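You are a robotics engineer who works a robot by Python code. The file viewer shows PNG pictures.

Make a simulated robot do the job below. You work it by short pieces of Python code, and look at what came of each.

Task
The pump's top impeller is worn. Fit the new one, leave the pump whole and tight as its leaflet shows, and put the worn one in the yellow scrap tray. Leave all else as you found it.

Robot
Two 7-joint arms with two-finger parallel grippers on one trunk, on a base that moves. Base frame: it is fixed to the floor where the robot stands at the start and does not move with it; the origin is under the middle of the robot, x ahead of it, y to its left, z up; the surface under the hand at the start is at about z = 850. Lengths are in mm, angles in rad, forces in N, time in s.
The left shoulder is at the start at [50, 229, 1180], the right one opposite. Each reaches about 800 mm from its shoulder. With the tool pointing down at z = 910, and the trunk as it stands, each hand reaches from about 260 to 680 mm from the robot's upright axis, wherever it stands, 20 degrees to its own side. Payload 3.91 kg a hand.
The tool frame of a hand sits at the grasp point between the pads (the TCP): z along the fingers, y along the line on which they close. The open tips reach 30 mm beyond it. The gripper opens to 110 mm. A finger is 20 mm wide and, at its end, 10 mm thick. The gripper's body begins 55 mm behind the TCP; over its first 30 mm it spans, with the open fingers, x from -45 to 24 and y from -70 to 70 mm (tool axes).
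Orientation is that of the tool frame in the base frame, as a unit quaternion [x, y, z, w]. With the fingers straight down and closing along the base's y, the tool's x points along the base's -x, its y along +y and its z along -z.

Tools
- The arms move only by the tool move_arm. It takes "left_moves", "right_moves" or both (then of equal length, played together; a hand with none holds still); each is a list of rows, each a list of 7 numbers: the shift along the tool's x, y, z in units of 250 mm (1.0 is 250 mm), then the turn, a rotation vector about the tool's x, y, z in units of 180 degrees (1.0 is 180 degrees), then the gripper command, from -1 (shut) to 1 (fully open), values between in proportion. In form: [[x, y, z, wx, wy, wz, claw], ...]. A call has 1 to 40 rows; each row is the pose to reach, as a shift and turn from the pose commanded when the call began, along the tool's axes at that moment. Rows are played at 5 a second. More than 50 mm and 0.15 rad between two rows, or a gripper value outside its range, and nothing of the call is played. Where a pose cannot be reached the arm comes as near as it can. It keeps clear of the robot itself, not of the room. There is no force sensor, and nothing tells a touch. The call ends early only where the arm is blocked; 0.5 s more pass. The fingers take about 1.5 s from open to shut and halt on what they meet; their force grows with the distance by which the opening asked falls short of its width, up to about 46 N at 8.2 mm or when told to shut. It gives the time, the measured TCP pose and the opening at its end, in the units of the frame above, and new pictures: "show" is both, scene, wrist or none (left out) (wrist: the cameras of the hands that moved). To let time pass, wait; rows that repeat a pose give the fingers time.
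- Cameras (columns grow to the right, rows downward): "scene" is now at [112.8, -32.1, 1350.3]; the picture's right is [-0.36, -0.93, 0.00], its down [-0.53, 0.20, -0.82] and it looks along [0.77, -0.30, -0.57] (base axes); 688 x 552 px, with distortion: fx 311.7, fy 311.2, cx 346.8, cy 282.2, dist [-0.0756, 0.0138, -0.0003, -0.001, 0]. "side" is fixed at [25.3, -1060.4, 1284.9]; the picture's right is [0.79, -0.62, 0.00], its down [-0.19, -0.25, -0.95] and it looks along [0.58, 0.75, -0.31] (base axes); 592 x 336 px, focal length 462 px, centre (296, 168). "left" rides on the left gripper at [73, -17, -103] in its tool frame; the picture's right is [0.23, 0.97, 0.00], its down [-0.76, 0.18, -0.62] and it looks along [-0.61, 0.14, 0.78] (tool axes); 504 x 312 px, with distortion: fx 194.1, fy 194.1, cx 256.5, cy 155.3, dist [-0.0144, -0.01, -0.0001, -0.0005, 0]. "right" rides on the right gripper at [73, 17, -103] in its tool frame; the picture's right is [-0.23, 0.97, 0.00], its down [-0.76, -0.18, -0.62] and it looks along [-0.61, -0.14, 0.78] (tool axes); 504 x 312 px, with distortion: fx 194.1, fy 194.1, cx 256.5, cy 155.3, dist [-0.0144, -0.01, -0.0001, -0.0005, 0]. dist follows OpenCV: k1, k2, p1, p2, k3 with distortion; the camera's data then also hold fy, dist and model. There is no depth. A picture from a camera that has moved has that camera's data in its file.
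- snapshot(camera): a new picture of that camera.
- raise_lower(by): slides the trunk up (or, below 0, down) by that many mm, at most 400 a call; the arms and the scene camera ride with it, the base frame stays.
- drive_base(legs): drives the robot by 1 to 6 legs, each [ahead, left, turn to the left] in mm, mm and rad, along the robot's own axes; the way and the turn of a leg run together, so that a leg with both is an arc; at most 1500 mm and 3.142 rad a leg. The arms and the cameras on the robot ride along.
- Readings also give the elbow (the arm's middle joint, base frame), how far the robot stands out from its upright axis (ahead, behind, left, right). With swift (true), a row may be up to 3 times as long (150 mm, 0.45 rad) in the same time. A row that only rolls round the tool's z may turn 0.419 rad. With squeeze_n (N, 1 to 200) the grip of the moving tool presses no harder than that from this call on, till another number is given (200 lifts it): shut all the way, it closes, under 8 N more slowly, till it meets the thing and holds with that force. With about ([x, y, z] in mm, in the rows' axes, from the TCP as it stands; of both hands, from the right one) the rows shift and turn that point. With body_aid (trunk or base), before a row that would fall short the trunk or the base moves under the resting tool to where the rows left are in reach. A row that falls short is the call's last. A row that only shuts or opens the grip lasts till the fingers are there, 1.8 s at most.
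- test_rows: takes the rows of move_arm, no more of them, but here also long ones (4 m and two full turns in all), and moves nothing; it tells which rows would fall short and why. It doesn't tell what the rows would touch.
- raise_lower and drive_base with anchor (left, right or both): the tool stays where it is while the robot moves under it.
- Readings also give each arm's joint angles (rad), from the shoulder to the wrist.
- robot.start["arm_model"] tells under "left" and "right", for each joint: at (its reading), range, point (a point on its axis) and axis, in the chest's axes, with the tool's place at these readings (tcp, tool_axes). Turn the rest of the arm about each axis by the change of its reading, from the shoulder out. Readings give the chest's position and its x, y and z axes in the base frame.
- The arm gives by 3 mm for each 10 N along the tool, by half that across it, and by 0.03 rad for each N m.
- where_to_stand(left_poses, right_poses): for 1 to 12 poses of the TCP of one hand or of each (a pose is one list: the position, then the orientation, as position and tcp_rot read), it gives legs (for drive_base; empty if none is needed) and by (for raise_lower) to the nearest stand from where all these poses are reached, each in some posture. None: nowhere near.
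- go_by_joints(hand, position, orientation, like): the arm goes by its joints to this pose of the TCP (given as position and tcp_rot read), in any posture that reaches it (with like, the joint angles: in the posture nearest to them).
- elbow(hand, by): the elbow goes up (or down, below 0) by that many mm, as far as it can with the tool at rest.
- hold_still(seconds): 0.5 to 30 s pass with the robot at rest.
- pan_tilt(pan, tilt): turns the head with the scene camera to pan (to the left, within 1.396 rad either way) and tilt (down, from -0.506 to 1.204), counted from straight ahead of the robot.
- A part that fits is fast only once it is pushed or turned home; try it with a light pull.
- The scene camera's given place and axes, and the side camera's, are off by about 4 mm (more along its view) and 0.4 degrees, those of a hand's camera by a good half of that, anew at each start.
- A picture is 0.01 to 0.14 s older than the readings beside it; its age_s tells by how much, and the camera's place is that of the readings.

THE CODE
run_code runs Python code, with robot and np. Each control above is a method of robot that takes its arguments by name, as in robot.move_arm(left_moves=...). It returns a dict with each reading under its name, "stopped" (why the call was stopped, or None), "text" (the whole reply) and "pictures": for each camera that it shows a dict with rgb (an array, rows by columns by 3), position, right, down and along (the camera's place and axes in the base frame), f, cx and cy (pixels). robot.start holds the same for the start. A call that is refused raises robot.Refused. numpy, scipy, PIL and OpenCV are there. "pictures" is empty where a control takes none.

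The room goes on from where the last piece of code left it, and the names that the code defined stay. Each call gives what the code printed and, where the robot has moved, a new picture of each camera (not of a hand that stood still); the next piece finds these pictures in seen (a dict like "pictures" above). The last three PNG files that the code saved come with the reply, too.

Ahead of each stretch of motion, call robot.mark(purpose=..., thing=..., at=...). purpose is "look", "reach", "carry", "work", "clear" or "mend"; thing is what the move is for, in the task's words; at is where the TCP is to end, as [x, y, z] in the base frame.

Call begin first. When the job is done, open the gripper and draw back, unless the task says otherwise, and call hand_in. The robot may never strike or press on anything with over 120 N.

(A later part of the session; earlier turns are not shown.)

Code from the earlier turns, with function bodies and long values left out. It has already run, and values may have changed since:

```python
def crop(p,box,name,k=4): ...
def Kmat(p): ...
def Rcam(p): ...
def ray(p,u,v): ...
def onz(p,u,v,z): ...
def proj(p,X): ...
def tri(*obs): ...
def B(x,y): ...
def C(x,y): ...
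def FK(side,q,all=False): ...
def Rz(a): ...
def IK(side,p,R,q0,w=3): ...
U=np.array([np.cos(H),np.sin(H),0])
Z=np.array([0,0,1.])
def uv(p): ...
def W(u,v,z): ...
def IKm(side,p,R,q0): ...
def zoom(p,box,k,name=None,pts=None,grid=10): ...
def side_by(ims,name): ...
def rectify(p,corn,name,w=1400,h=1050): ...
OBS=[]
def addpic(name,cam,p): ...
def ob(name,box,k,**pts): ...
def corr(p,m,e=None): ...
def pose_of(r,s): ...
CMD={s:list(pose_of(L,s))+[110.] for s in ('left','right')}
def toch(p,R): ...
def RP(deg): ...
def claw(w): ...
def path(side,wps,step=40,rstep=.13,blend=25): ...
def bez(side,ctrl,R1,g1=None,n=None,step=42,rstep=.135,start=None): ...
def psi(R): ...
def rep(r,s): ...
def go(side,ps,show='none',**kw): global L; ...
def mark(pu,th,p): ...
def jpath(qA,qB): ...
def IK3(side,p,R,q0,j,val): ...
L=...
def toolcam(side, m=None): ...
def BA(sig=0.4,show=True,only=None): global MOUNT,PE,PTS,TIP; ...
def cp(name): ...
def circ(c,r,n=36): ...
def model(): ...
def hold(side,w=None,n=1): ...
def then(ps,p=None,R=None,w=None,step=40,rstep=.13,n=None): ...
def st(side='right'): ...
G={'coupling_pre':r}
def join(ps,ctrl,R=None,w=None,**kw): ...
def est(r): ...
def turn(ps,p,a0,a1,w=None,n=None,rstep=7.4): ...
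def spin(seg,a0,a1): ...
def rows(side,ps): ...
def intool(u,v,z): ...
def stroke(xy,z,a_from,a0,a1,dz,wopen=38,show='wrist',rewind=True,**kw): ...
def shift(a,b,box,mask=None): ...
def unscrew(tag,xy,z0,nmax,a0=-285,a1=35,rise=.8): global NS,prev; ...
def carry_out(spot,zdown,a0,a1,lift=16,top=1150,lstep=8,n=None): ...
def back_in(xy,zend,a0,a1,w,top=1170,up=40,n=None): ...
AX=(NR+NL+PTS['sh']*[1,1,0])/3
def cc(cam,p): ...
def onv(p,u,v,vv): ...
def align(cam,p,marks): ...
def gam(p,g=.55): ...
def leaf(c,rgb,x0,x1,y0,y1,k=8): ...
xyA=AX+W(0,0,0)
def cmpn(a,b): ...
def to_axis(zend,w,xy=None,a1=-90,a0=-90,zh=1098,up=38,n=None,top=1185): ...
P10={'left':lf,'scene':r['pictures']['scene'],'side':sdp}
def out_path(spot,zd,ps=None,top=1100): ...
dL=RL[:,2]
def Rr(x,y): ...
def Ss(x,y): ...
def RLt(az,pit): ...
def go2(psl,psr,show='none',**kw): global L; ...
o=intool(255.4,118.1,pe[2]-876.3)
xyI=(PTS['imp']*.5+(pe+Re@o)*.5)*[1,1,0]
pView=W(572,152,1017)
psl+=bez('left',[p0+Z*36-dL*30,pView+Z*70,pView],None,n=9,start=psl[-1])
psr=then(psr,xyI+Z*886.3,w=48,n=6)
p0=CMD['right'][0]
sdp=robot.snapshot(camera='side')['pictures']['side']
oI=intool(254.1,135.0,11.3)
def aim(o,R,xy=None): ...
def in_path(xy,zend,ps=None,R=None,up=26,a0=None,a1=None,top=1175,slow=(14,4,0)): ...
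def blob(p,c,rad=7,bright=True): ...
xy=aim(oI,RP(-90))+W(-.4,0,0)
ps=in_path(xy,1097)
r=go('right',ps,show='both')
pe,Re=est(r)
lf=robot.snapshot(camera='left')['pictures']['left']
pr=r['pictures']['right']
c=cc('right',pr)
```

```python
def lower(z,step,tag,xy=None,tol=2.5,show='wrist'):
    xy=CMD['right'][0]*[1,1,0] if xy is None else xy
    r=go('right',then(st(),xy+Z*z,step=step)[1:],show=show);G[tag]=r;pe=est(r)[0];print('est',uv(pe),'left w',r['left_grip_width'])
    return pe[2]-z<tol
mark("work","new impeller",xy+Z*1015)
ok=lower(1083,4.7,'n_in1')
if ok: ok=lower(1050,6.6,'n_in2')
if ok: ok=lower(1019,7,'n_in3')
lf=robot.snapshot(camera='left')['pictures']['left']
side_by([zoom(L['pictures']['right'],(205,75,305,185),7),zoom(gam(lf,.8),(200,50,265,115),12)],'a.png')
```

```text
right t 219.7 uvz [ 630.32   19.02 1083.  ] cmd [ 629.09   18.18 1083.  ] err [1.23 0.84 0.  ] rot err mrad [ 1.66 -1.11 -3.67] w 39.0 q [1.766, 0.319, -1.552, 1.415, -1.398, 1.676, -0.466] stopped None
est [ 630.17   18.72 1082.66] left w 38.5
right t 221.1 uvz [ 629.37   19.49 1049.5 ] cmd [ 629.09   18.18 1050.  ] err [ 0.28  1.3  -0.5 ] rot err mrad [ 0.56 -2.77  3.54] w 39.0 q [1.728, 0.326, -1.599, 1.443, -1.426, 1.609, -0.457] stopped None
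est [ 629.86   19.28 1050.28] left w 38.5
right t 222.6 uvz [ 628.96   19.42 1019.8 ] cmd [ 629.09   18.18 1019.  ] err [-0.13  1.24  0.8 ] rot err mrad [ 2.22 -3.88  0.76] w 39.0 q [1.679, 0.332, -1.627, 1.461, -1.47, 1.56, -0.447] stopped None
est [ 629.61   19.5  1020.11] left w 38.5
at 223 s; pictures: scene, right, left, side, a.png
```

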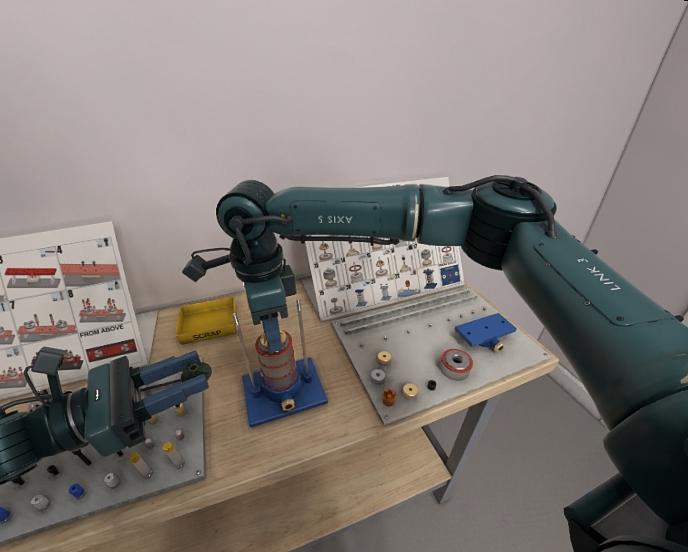

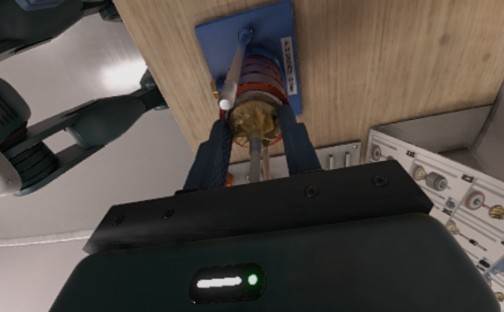

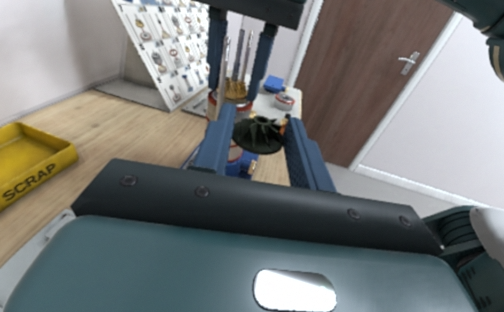

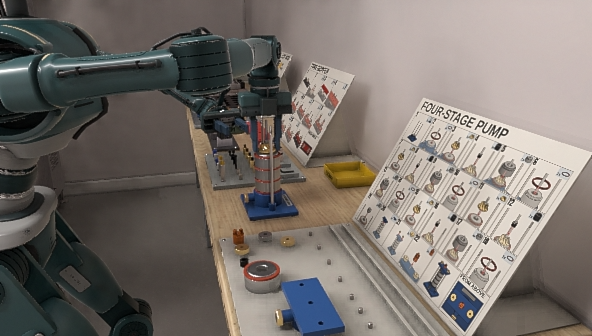

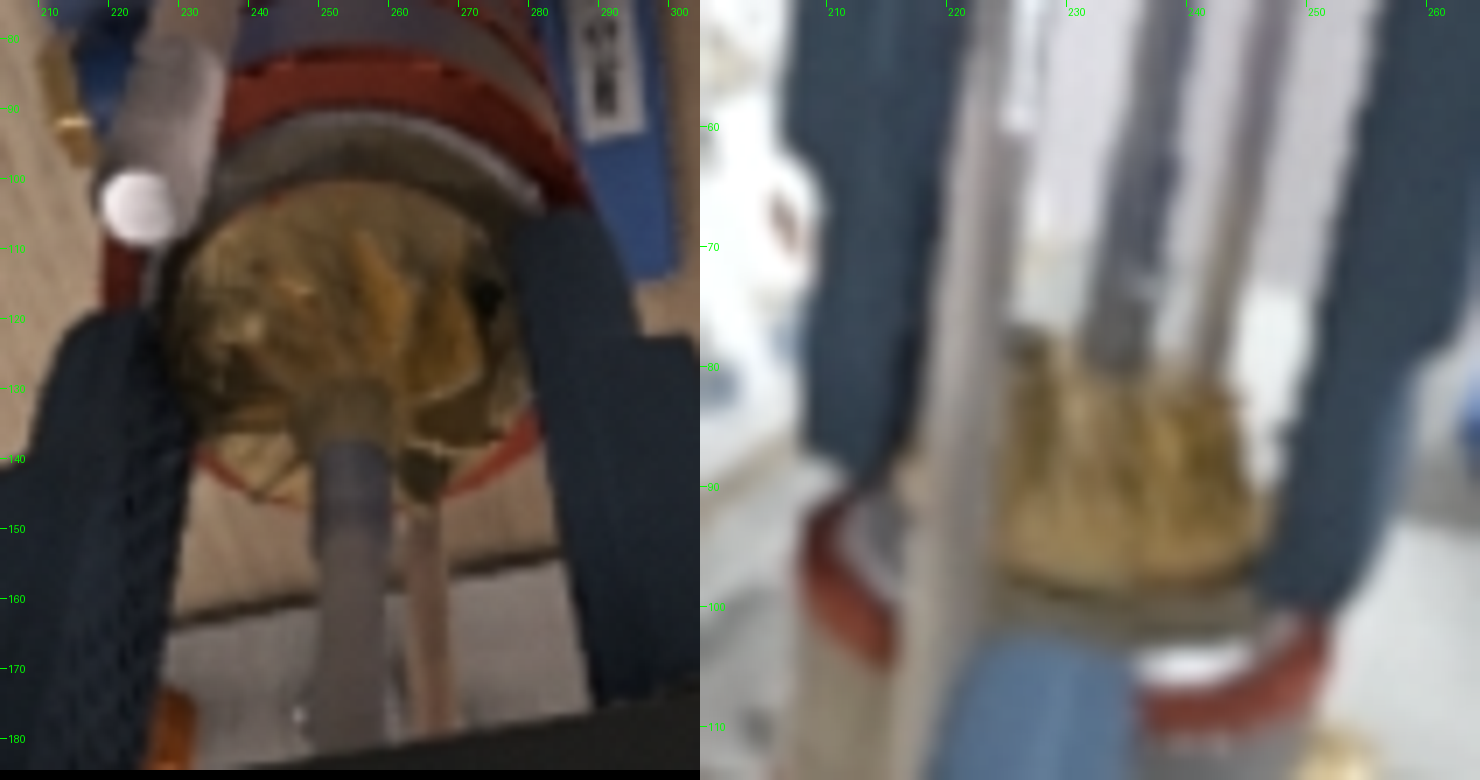

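```python
lower(1009,2.5,'n_press')
lf1=robot.snapshot(camera='left')['pictures']['left'];zs=est(L)[0][2]
lower(zs+2.2,3,'n_try')
lf2=robot.snapshot(camera='left')['pictures']['left']
a,b=[G[k]['pictures']['right']['rgb'] for k in('n_press','n_try')];a0=G['n_in3']['pictures']['right']['rgb']
for nm,box in dict(imp=(244,100,272,128),rod=(212,98,232,122),oring=(240,80,275,96)).items(): print(nm,shift(a0,a,box),shift(a,b,box))
side_by([zoom(G[k]['pictures']['right'],(205,75,305,165),7) for k in('n_press','n_try')],'a.png')
side_by([zoom(gam(p,.8),(200,60,265,115),11) for p in(lf1,lf2)],'b.png')
```

```text
right t 223.6 uvz [ 629.78   19.01 1015.7 ] cmd [ 629.09   18.18 1009.  ] err [0.69 0.83 6.7 ] rot err mrad [ 3.89 -4.99 -0.9 ] w 39.0 q [1.67, 0.333, -1.628, 1.463, -1.477, 1.55, -0.45] stopped None
est [ 630.23   19.38 1015.97] left w 38.5
right t 224.6 uvz [ 629.27   17.39 1015.5 ] cmd [ 629.09   18.18 1018.17] err [ 0.18 -0.8  -2.67] rot err mrad [ 1.66 -1.11  0.76] w 39.0 q [1.672, 0.332, -1.628, 1.461, -1.471, 1.555, -0.45] stopped None
est [ 629.29   18.35 1016.45] left w 38.5
imp [0.13 0.17] [-0.   -0.02]
rod [-1.32  3.47] [-0.13  0.04]
oring [0.29 1.93] [ 0.18 -0.26]
at 225 s; pictures: scene, right, left, side, a.png, b.png
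```

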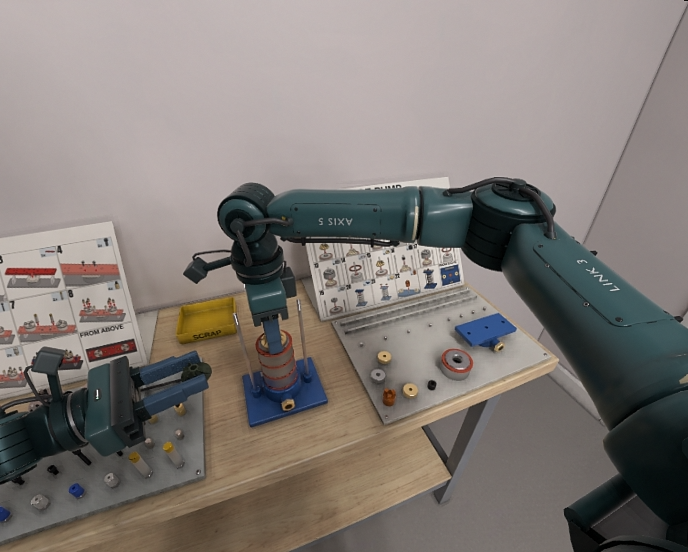

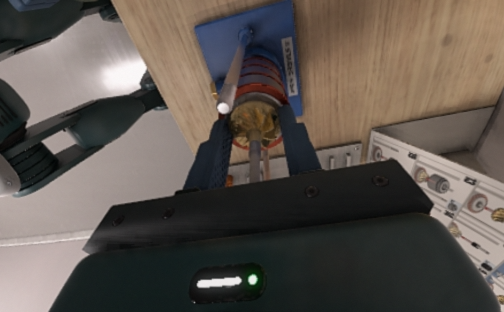

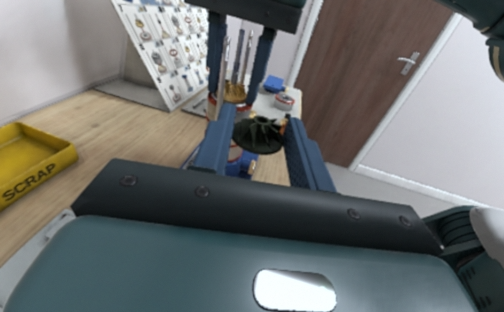

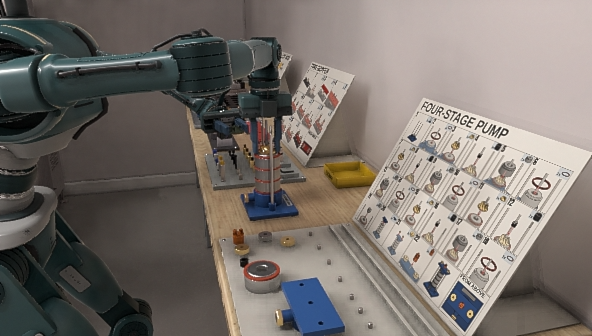

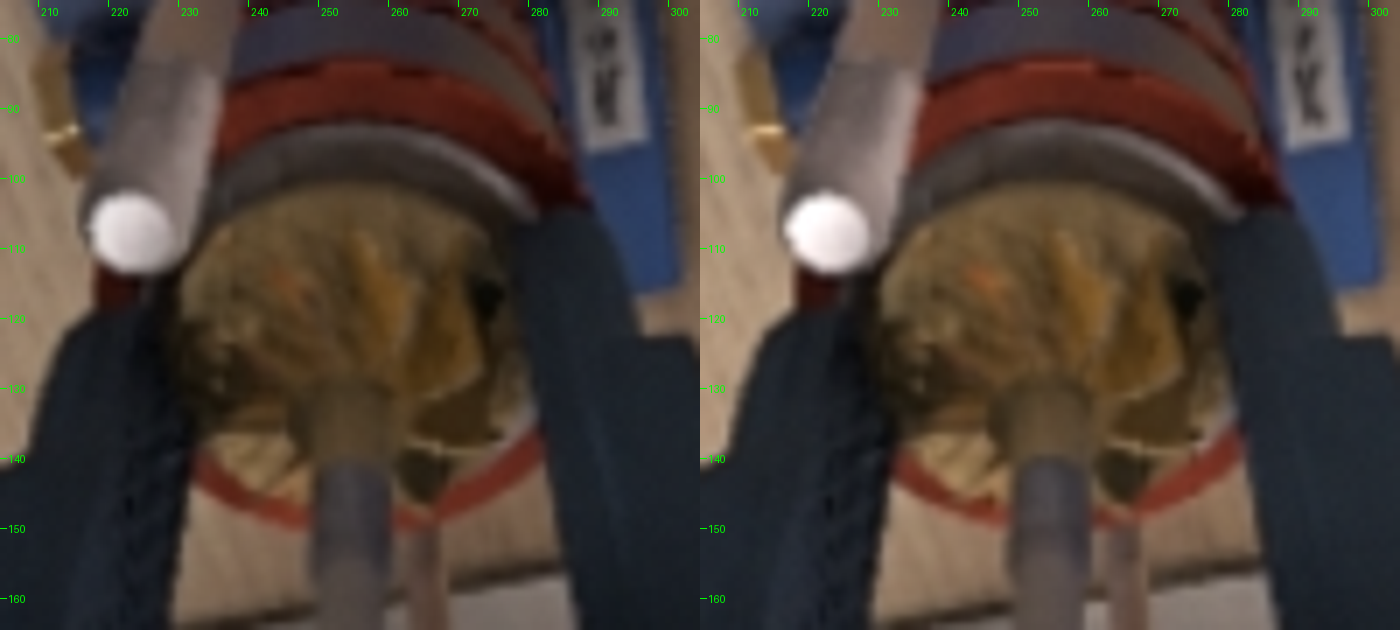

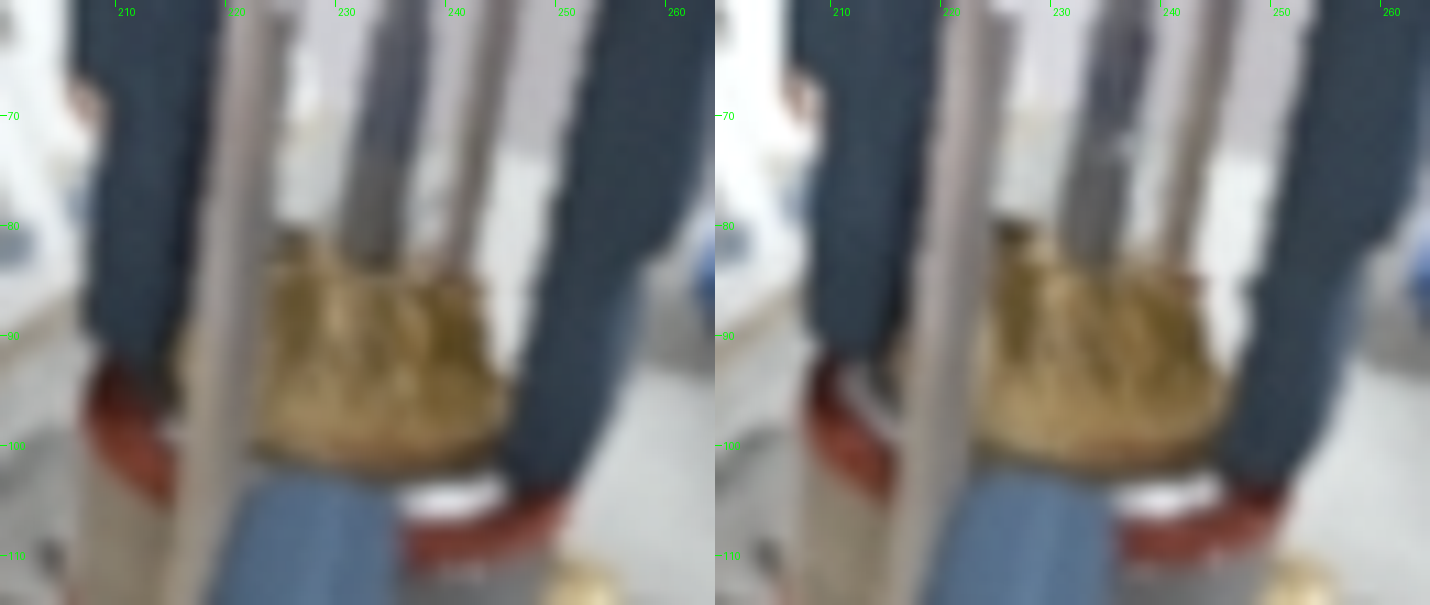

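```python
def world(r,u,v,z):
    pe,Re=est(r);o=intool(u,v,pe[2]-z);return pe+Re@o
w1=world(G['sp_rel'],251.1,131.4,868.6);w2=world(G['sp_down'],253.1,129.6,868.6);print(uv(w1),uv(w2))
xyS=(w1+w2)/2*[1,1,0]
mark("clear","new impeller",CMD['right'][0]+Z*80)
r=go('right',hold('right',50),show='wrist');G['n_rel']=r
def off_axis(xy,zend,w,R=None,zclear=1100,a0=None,a1=None,slow=(30,12,4,0)):
    ps=st();p0=ps[-1][0]*[1,1,0]
    if ps[-1][0][2]<zclear-5: ps=then(ps,p0+Z*zclear,step=30)
    ctrl=[p0+Z*(zclear+26),p0*.5+xy*.5+Z*(zclear+40),xy+Z*1100,xy+Z*(zend+slow[0])]
    seg=bez('right',ctrl,R,w,start=ps[-1],step=44)
    if a0 is not None: seg=spin(bez('right',ctrl,None,w,start=ps[-1],n=max(len(seg),int(np.ceil(abs(a1-a0)/8)))),a0,a1)
    ps+=seg
    for z in slow[1:]: ps=then(ps,xy+Z*(zend+z),n=1)
    return ps[1:]
ps=off_axis(xyS+W(-.8,-.3,0),889,27)
print([np.round(uv(x[0])).tolist() for x in ps])
mark("reach","spacer",ps[-1][0])
r=go('right',ps,show='both');G['sp2_pre']=r;print(uv(est(r)[0]),r['left_grip_width'])
side_by([zoom(gam(r['pictures']['right'],.7),(220,90,290,160),8),zoom(gam(G['sp_down']['pictures']['right'],.7),(220,90,290,160),8)],'a.png')
side_by([zoom(gam(p,.7),(250,300,300,362),12) for p in(G['sp_up']['pictures']['scene'],r['pictures']['scene'])],'b.png')
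```

```text
[ 532.06 -243.62  868.58] [ 531.87 -243.76  868.6 ]
right t 225.3 uvz [ 629.47   18.45 1018.2 ] cmd [ 629.09   18.18 1018.17] err [0.38 0.27 0.03] rot err mrad [ 1.66 -1.11  0.76] w 49.7 q [1.674, 0.332, -1.627, 1.459, -1.471, 1.559, -0.45] stopped None
[[629.0, 18.0, 1045.0], [629.0, 18.0, 1073.0], [629.0, 18.0, 1100.0], [617.0, -14.0, 1117.0], [603.0, -52.0, 1120.0], [589.0, -89.0, 1116.0], [575.0, -126.0, 1106.0], [562.0, -160.0, 1089.0], [551.0, -191.0, 1066.0], [542.0, -215.0, 1035.0], [536.0, -232.0, 999.0], [532.0, -241.0, 959.0], [531.0, -244.0, 919.0], [531.0, -244.0, 901.0], [531.0, -244.0, 893.0], [531.0, -244.0, 889.0]]
right t 228.9 uvz [ 532.71 -244.    888.5 ] cmd [ 531.17 -243.99  889.  ] err [ 1.55 -0.01 -0.5 ] rot err mrad [0.   0.   0.76] w 27.7 q [1.4, 1.175, -1.714, 1.957, -1.749, 1.321, -0.768] stopped None
[ 532.98 -243.59  888.49] 38.5
at 229 s; pictures: scene, right, left, side, a.png, b.png
```

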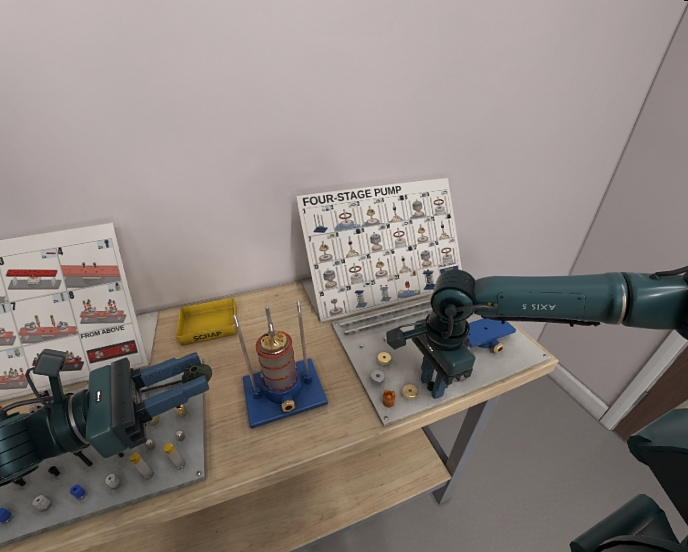

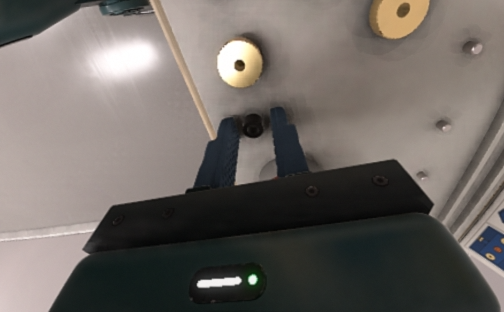

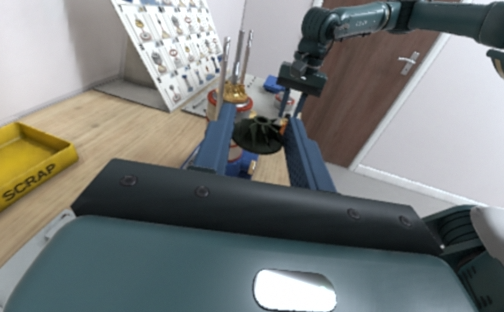

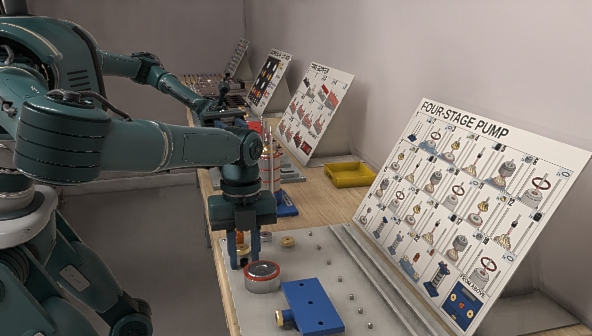

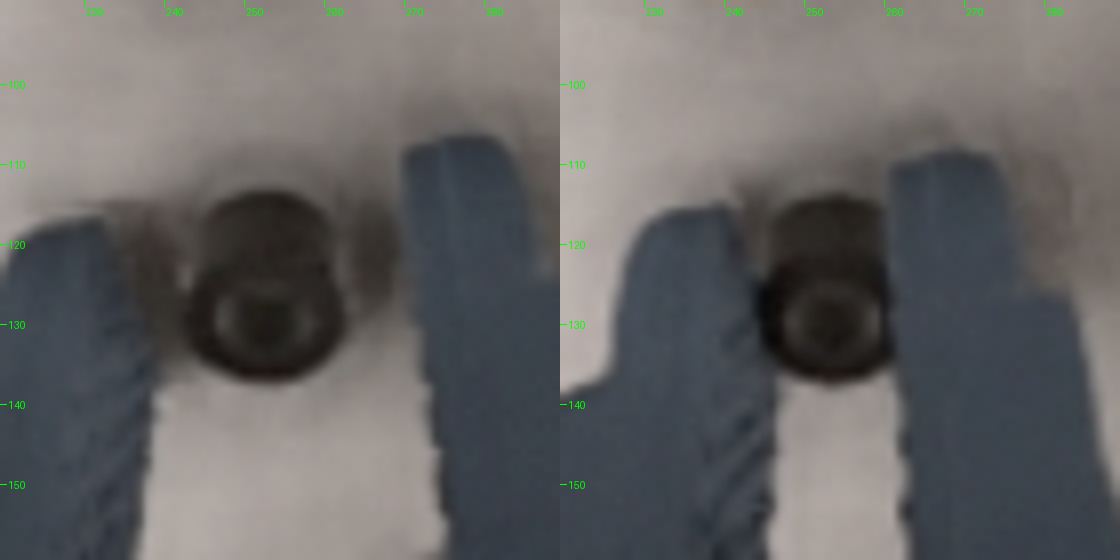

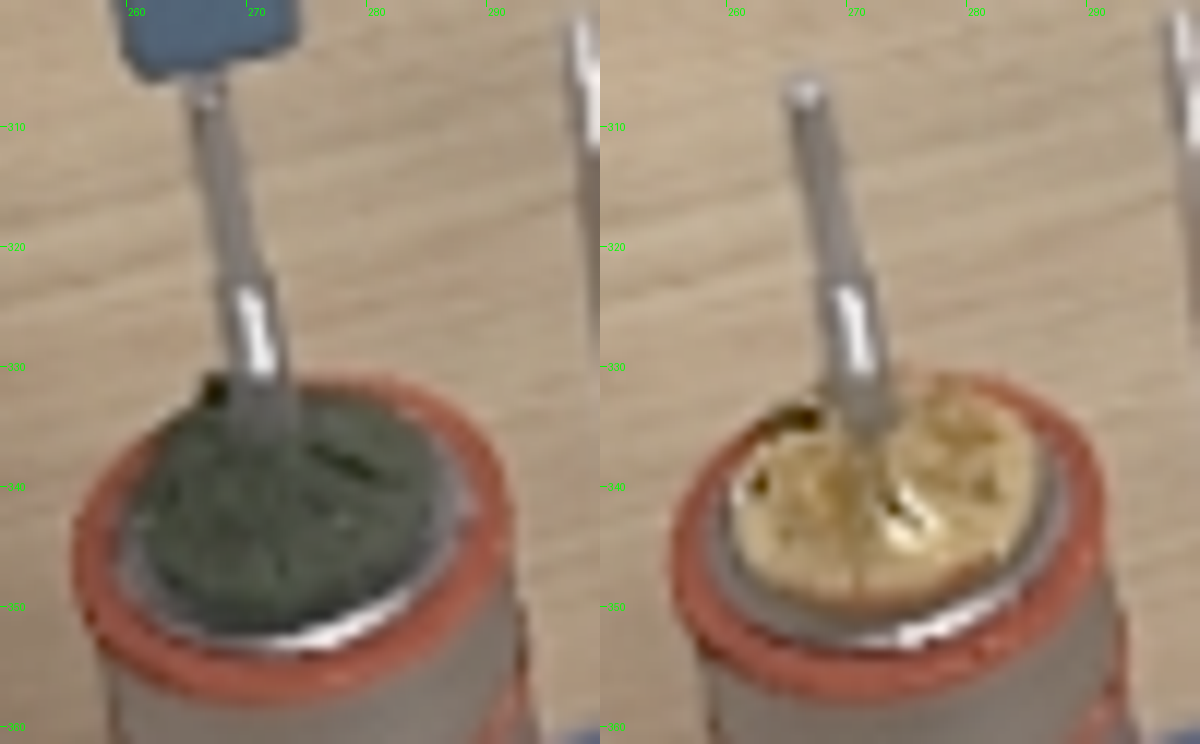

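```python
r=go('right',hold('right',0),show='wrist',squeeze_n=200);G['sp2_grip']=r;print(uv(est(r)[0]),r['left_grip_width'])
d=shift(G['sp_down']['pictures']['right']['rgb'],r['pictures']['right']['rgb'],(244,120,262,141));print('vs before',d)
oS=intool(253.1+d[0],129.6+d[1],est(r)[0][2]-868.6);print(oS)
xy=aim(oS,RP(-90))+W(-.4,0,0)
mark("carry","spacer",xy+Z*1098)
r=go('right',in_path(xy,1098),show='both');G['sp2_hover']=r;pe,Re=est(r);print(uv(pe),'bore',uv(pe+Re@(oS*[1,1,0]+Z*31)),r['left_grip_width'])
lf=robot.snapshot(camera='left')['pictures']['left']
pr=r['pictures']['right'];c=cc('right',pr)
side_by([zoom(gam(pr,.8),(215,35,295,145),8,pts=proj(c,[PTS['nL'],PTS['sh'],PTS['nR']])),zoom(gam(lf,.8),(210,0,275,60),12)],'a.png')
```

```text
right t 229.7 uvz [ 532.71 -244.    888.5 ] cmd [ 531.17 -243.99  889.  ] err [ 1.55 -0.01 -0.5 ] rot err mrad [0.   0.   0.76] w 14.0 q [1.4, 1.175, -1.714, 1.957, -1.749, 1.321, -0.766] stopped None
[ 533.03 -243.58  888.49] 38.5
vs before [-0.29 -0.26]
[-0.07 -0.63 19.89]
right t 233.2 uvz [ 630.69   17.87 1097.2 ] cmd [ 630.21   18.46 1098.  ] err [ 0.48 -0.59 -0.8 ] rot err mrad [0.   0.   0.76] w 14.0 q [1.787, 0.311, -1.543, 1.395, -1.384, 1.7, -0.476] stopped None
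[ 630.95   18.4  1097.5 ] bore [ 630.29   18.35 1066.5 ] 38.5
at 233 s; pictures: scene, right, side, a.png
```

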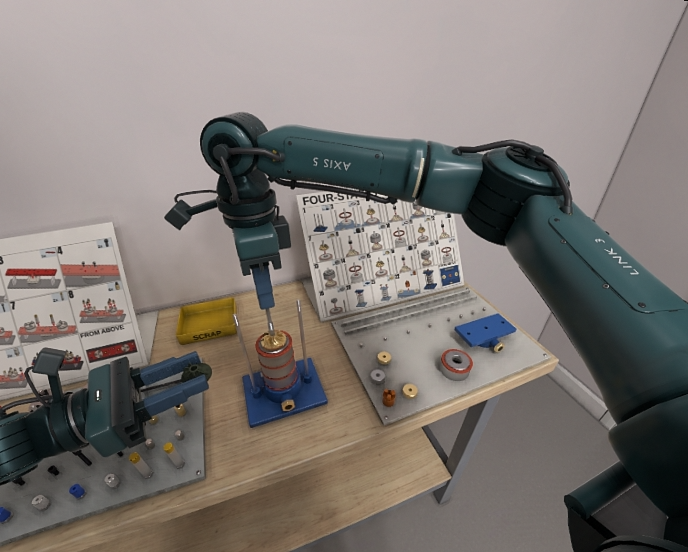

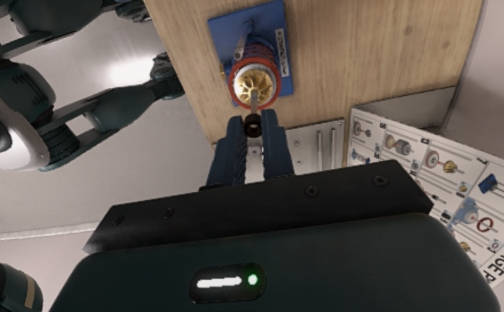

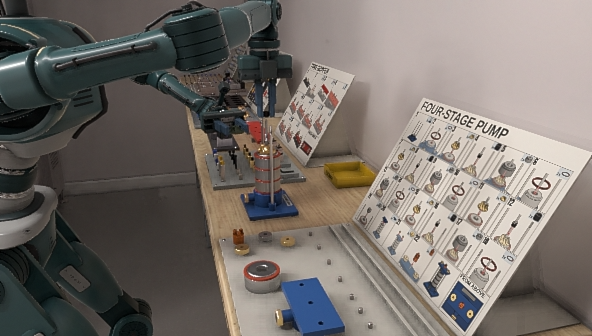

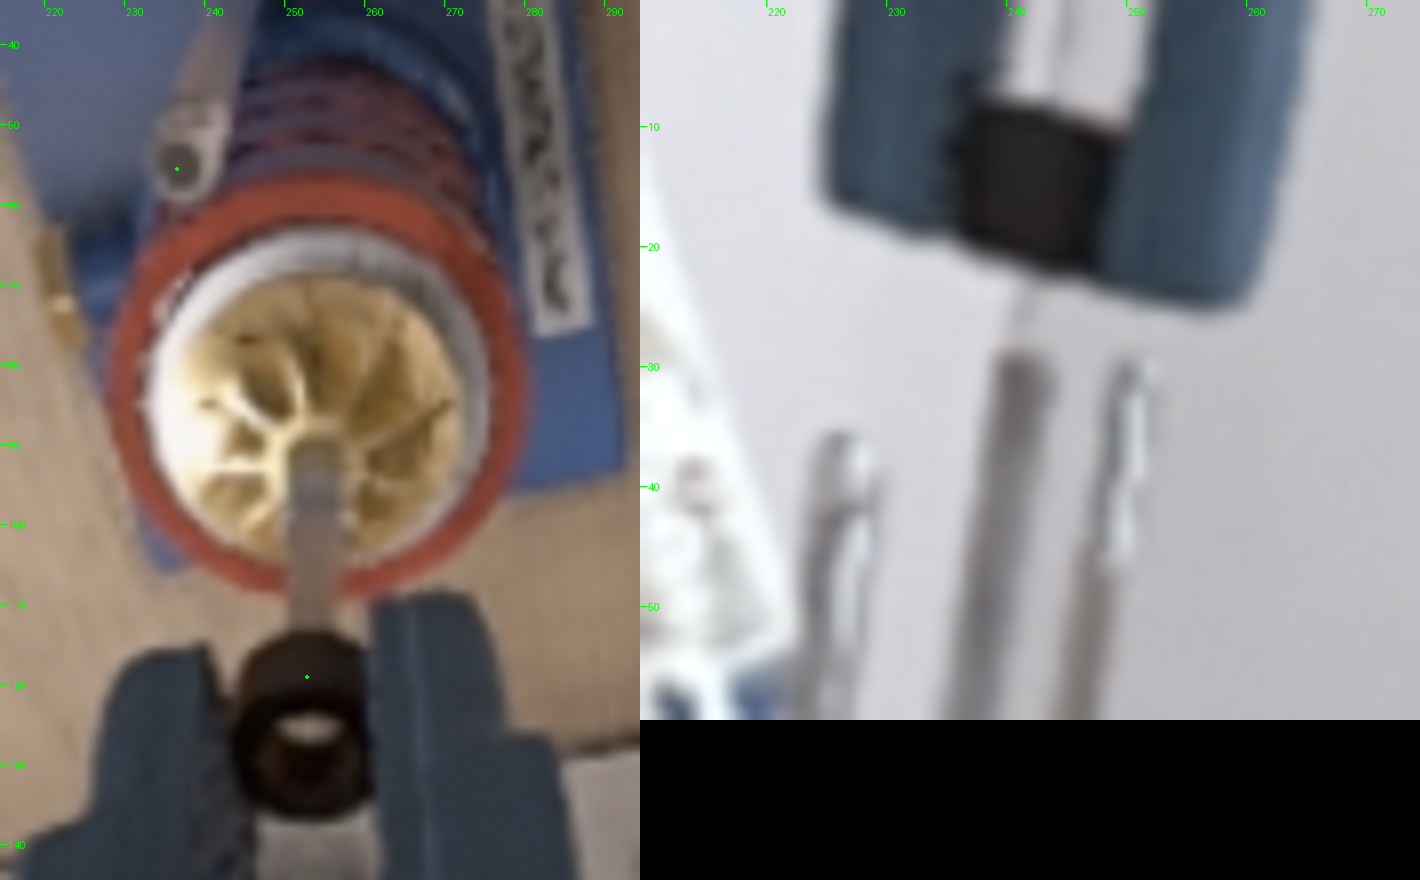

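```python
def seat(tag,zseat,press=6.5,pull=2.2,regs=None):
    lower(zseat-press,2.8,tag+'_press');zs=est(L)[0][2];print('seat at',zs)
    lower(zs+pull,3.2,tag+'_try')
    a,b=[G[tag+k]['pictures']['right']['rgb'] for k in('_press','_try')]
    for nm,box in (regs or dict(rod=(212,70,238,122),oring=(240,74,275,92))).items(): print(nm,shift(a,b,box))
    return zs
mark("work","spacer",xy+Z*1034.5)
xy=xy-.3*U
ok=lower(1085,4.4,'sp_in1',xy)
if ok: ok=lower(1052,6.6,'sp_in2')
if ok:
    lower(1038,7,'sp_in3');seat('sp2',1034.5)
lf=robot.snapshot(camera='left')['pictures']['left']
side_by([zoom(gam(G[k]['pictures']['right'],.6),(205,75,305,185),6) for k in('sp_grip','sp2_try')]+[zoom(gam(lf,.8),(200,50,265,115),10)],'a.png')
```

```text
right t 234.0 uvz [ 630.45   17.66 1084.6 ] cmd [ 629.91   18.46 1085.  ] err [ 0.54 -0.79 -0.4 ] rot err mrad [-1.66  1.11  0.76] w 14.0 q [1.766, 0.314, -1.553, 1.408, -1.398, 1.679, -0.471] stopped None
est [ 630.34   17.99 1085.11] left w 38.5
right t 235.5 uvz [ 629.34   17.2  1052.6 ] cmd [ 629.91   18.46 1052.  ] err [-0.56 -1.26  0.6 ] rot err mrad [-1.66  1.11  3.54] w 14.0 q [1.717, 0.326, -1.58, 1.438, -1.438, 1.628, -0.461] stopped None
est [ 630.26   17.37 1053.  ] left w 38.5
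right t 236.2 uvz [ 630.21   16.15 1037.9 ] cmd [ 629.91   18.46 1038.  ] err [ 0.31 -2.3  -0.1 ] rot err mrad [-3.33  2.22  0.76] w 14.0 q [1.705, 0.328, -1.611, 1.445, -1.445, 1.593, -0.459] stopped None
est [ 630.46   16.72 1037.91] left w 38.5
right t 237.2 uvz [ 630.92   18.62 1032.5 ] cmd [ 629.91   18.46 1028.  ] err [1.01 0.16 4.5 ] rot err mrad [-1.11 -1.66  3.54] w 14.0 q [1.693, 0.33, -1.616, 1.45, -1.456, 1.581, -0.457] stopped None
est [ 629.76   17.78 1032.67] left w 38.5
seat at 1032.674424002613
right t 238.3 uvz [ 630.53   16.94 1035.9 ] cmd [ 629.91   18.46 1034.87] err [ 0.63 -1.52  1.03] rot err mrad [0.   0.   3.54] w 14.0 q [1.698, 0.33, -1.613, 1.45, -1.45, 1.587, -0.457] stopped None
est [ 630.74   17.48 1035.54] left w 38.5
rod [ 0.52 -1.51]
oring [ 0.43 -1.23]
at 238 s; pictures: scene, right, side, a.png
```

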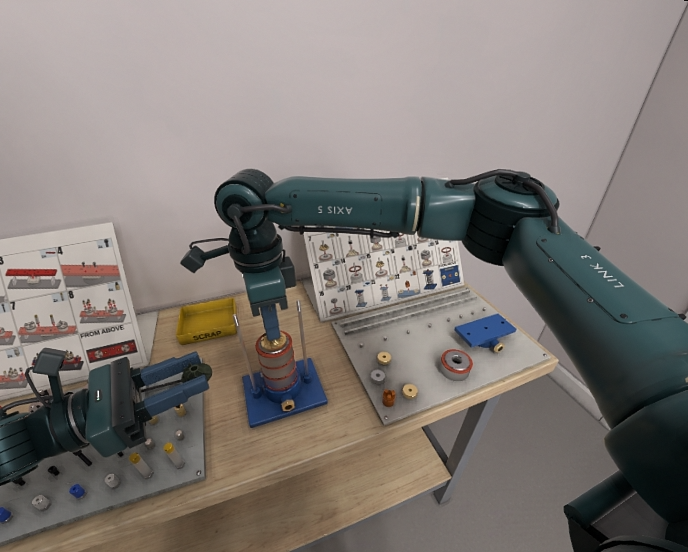

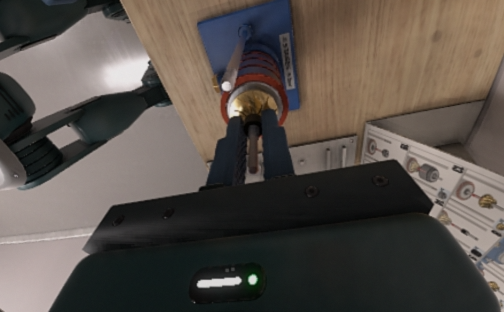

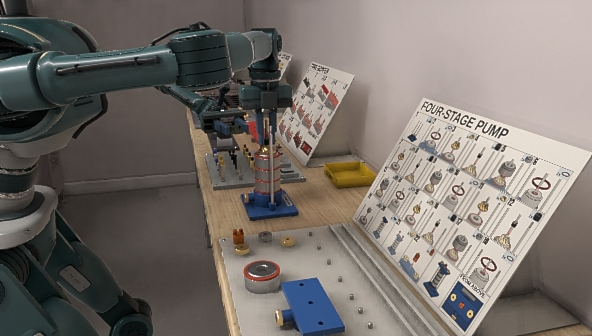

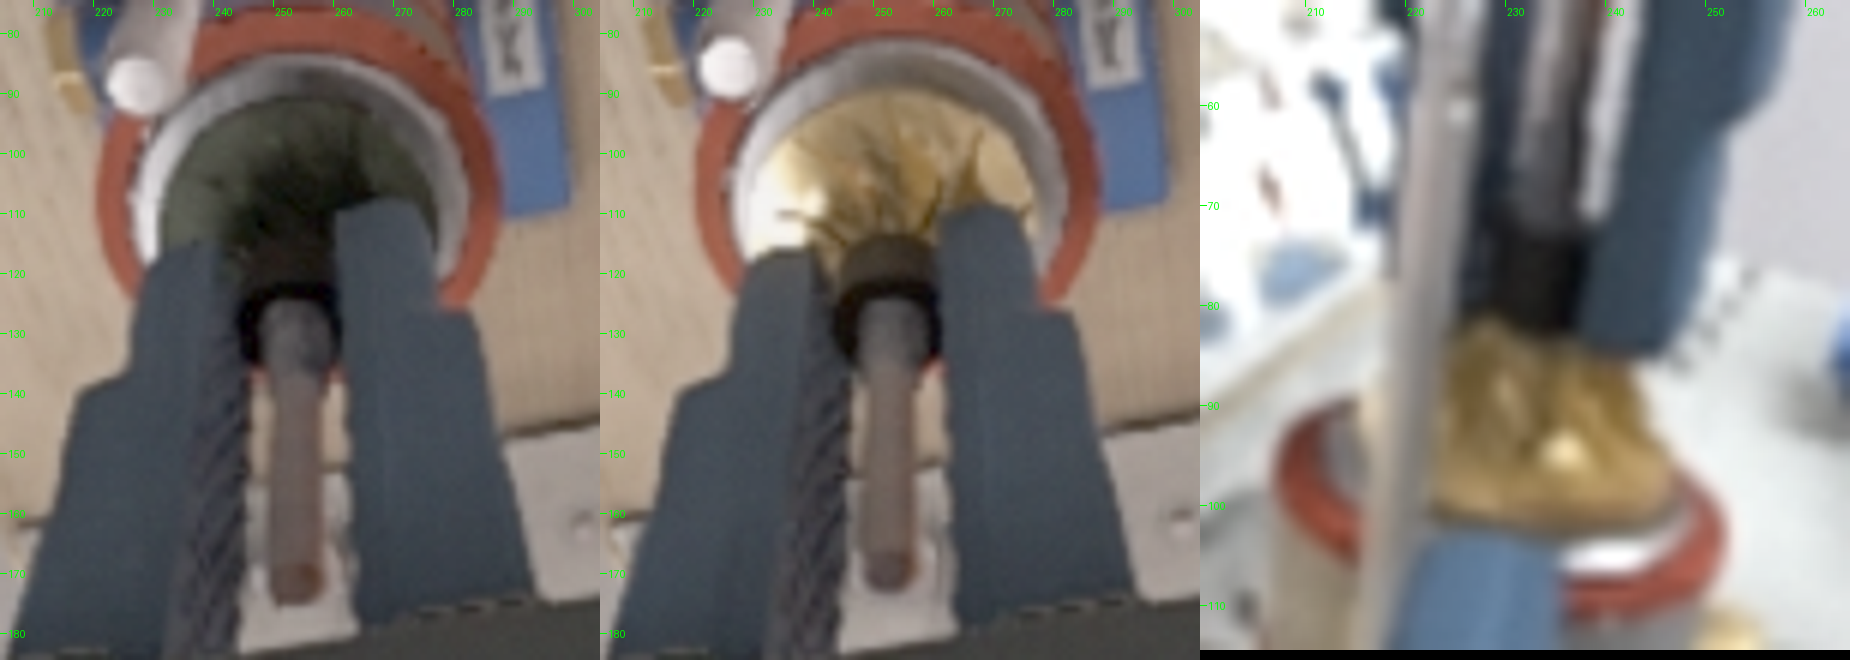

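```python
def gm(k,g=.55): return gam(G[k]['pictures']['right'],g)
for k in('sp2_press','sp2_try'):
    print(k,'ring',shift(gm('sp_grip'),gm(k),(243,119,263,128)),'tip',shift(gm('sp_grip'),gm(k),(247,168,260,180)),'rod',shift(gm('sp_grip'),gm(k),(219,80,236,97)),'oring',shift(gm('sp_grip'),gm(k),(240,72,272,88)))
print('in hand',shift(gm('sp_in3'),gm('sp2_press'),(243,110,263,128)),shift(gm('sp2_press'),gm('sp2_try'),(243,110,263,128)))
side_by([zoom(gm(k),(230,100,275,182),11) for k in('sp_grip','sp2_press','sp2_try')],'a.png')
```

```text
sp2_press ring [-0.08  1.06] tip [-1.11  1.49] rod [-2.13 -0.36] oring [-0.55 -0.92]
sp2_try ring [ 0.16 -0.11] tip [-0.87 -2.  ] rod [-1.17 -2.91] oring [-0.92 -2.  ]
in hand [0.02 0.45] [ 0.29 -0.57]
at 238 s; pictures: a.png
```

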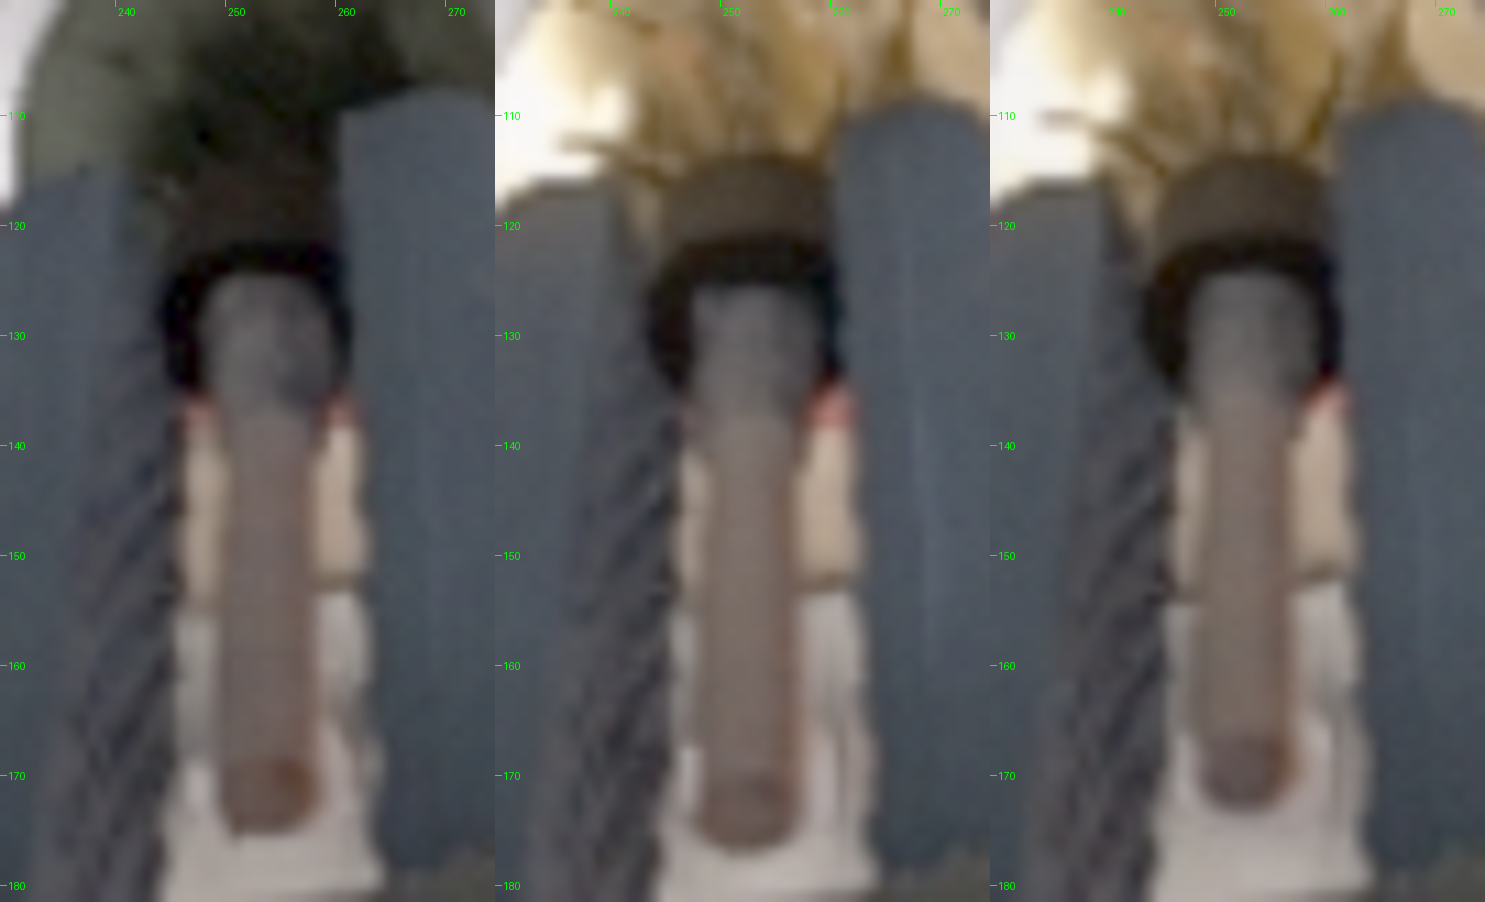

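```python
xy=CMD['right'][0]*[1,1,0]+W(0,.3,0)
lower(1024.5,2.6,'sp3_press',xy);zs=est(L)[0][2]
lower(1033.8,3.2,'sp3_try')
for a,b in(('sp2_press','sp3_press'),('sp3_press','sp3_try')):
    print(a,b,'ring',shift(gm(a),gm(b),(243,110,263,123)),'tip',shift(gm(a),gm(b),(247,168,260,180)),'rod',shift(gm(a),gm(b),(219,80,236,97)),'oring',shift(gm(a),gm(b),(240,72,272,88)))
side_by([zoom(gm(k),(230,100,275,182),11) for k in('sp2_press','sp3_press','sp3_try')],'a.png')
```

```text
right t 239.2 uvz [ 629.89   16.67 1031.4 ] cmd [ 629.91   18.76 1024.5 ] err [-0.02 -2.09  6.9 ] rot err mrad [-3.88 -2.22  0.76] w 14.0 q [1.691, 0.328, -1.616, 1.447, -1.459, 1.581, -0.457] stopped None
est [ 630.08   16.96 1031.58] left w 38.5
right t 240.0 uvz [ 630.54   17.7  1032.2 ] cmd [ 629.91   18.76 1033.8 ] err [ 0.64 -1.06 -1.6 ] rot err mrad [-2.77 -0.55  0.76] w 14.0 q [1.695, 0.328, -1.614, 1.45, -1.456, 1.587, -0.454] stopped None
est [ 630.41   17.97 1032.47] left w 38.5
sp2_press sp3_press ring [-0.06 -0.08] tip [0.18 0.19] rod [0.   0.26] oring [-0.12  0.08]
sp3_press sp3_try ring [0.  0.1] tip [-0.1  -0.47] rod [ 0.13 -0.13] oring [ 0.33 -0.19]
at 240 s; pictures: scene, side, a.png
```

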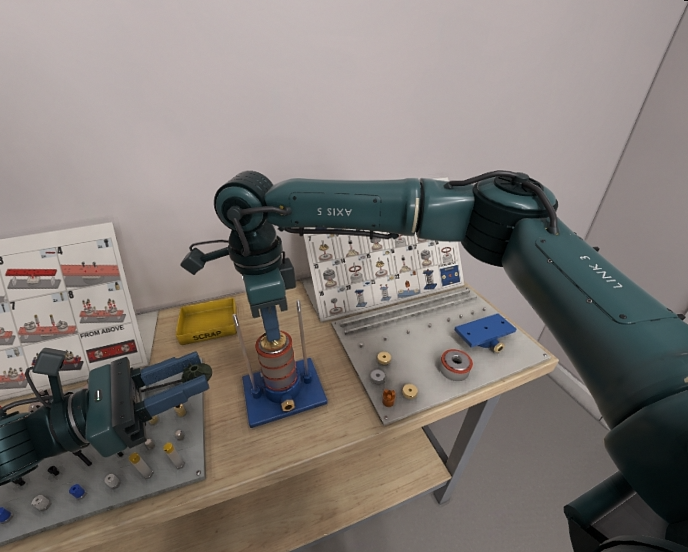

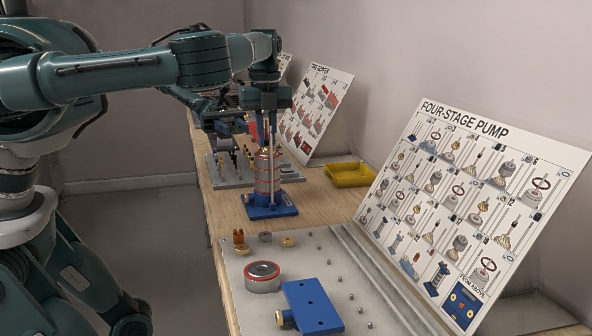

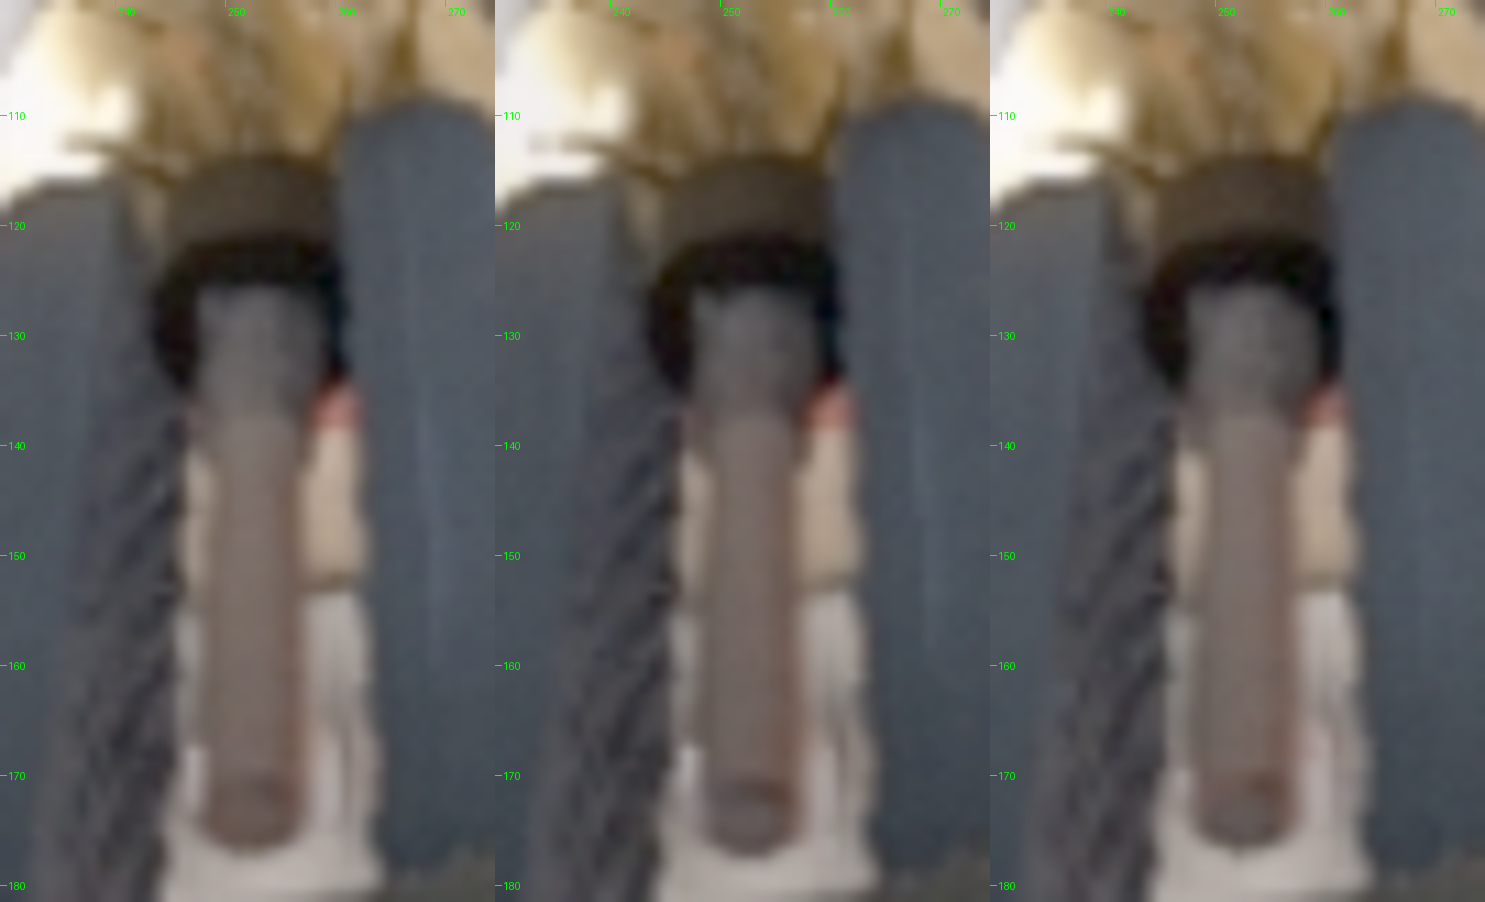

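```python
mark("clear","spacer",CMD['right'][0]+Z*66)
r=go('right',hold('right',28),show='wrist');G['sp3_rel']=r;print(uv(est(r)[0]))
print('tip',shift(gm('sp3_try'),gm('sp3_rel'),(247,168,260,180)),'ring',shift(gm('sp3_try'),gm('sp3_rel'),(246,110,260,123)))
ps=off_axis(W(551.3,-309.6,0),893.3,72,slow=(42,20,6,0))
mark("reach","top casing",ps[-1][0])
r=go('right',ps,show='both');G['cas2_pre']=r;print(uv(est(r)[0]),r['left_grip_width'])
print('vs set down',shift(gm('cas_rel'),gm('cas2_pre'),(225,95,282,172)))
side_by([zoom(gm(k,.8),(195,75,315,190),5) for k in('cas_rel','cas2_pre')],'a.png')
side_by([zoom(gam(p,.7),(250,300,300,362),12) for p in(P10['scene'],r['pictures']['scene'])],'b.png')
```

```text
right t 240.6 uvz [ 630.94   19.6  1034.6 ] cmd [ 629.91   18.76 1033.8 ] err [1.04 0.84 0.8 ] rot err mrad [-2.77 -0.55  0.76] w 27.8 q [1.696, 0.326, -1.613, 1.45, -1.454, 1.587, -0.452] stopped None
[ 630.55   19.47 1034.3 ]
tip [1.66 0.12] ring [1.17 1.13]
right t 244.4 uvz [ 550.61 -310.32  892.6 ] cmd [ 551.3 -309.6  893.3] err [-0.69 -0.72 -0.7 ] rot err mrad [-3.88 -2.22  3.54] w 71.9 q [1.412, 1.251, -1.698, 1.81, -1.693, 1.312, -1.0] stopped None
[ 551.19 -309.33  892.71] 38.5
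vs set down [0.26 0.41]
at 244 s; pictures: scene, right, left, side, a.png, b.png
```

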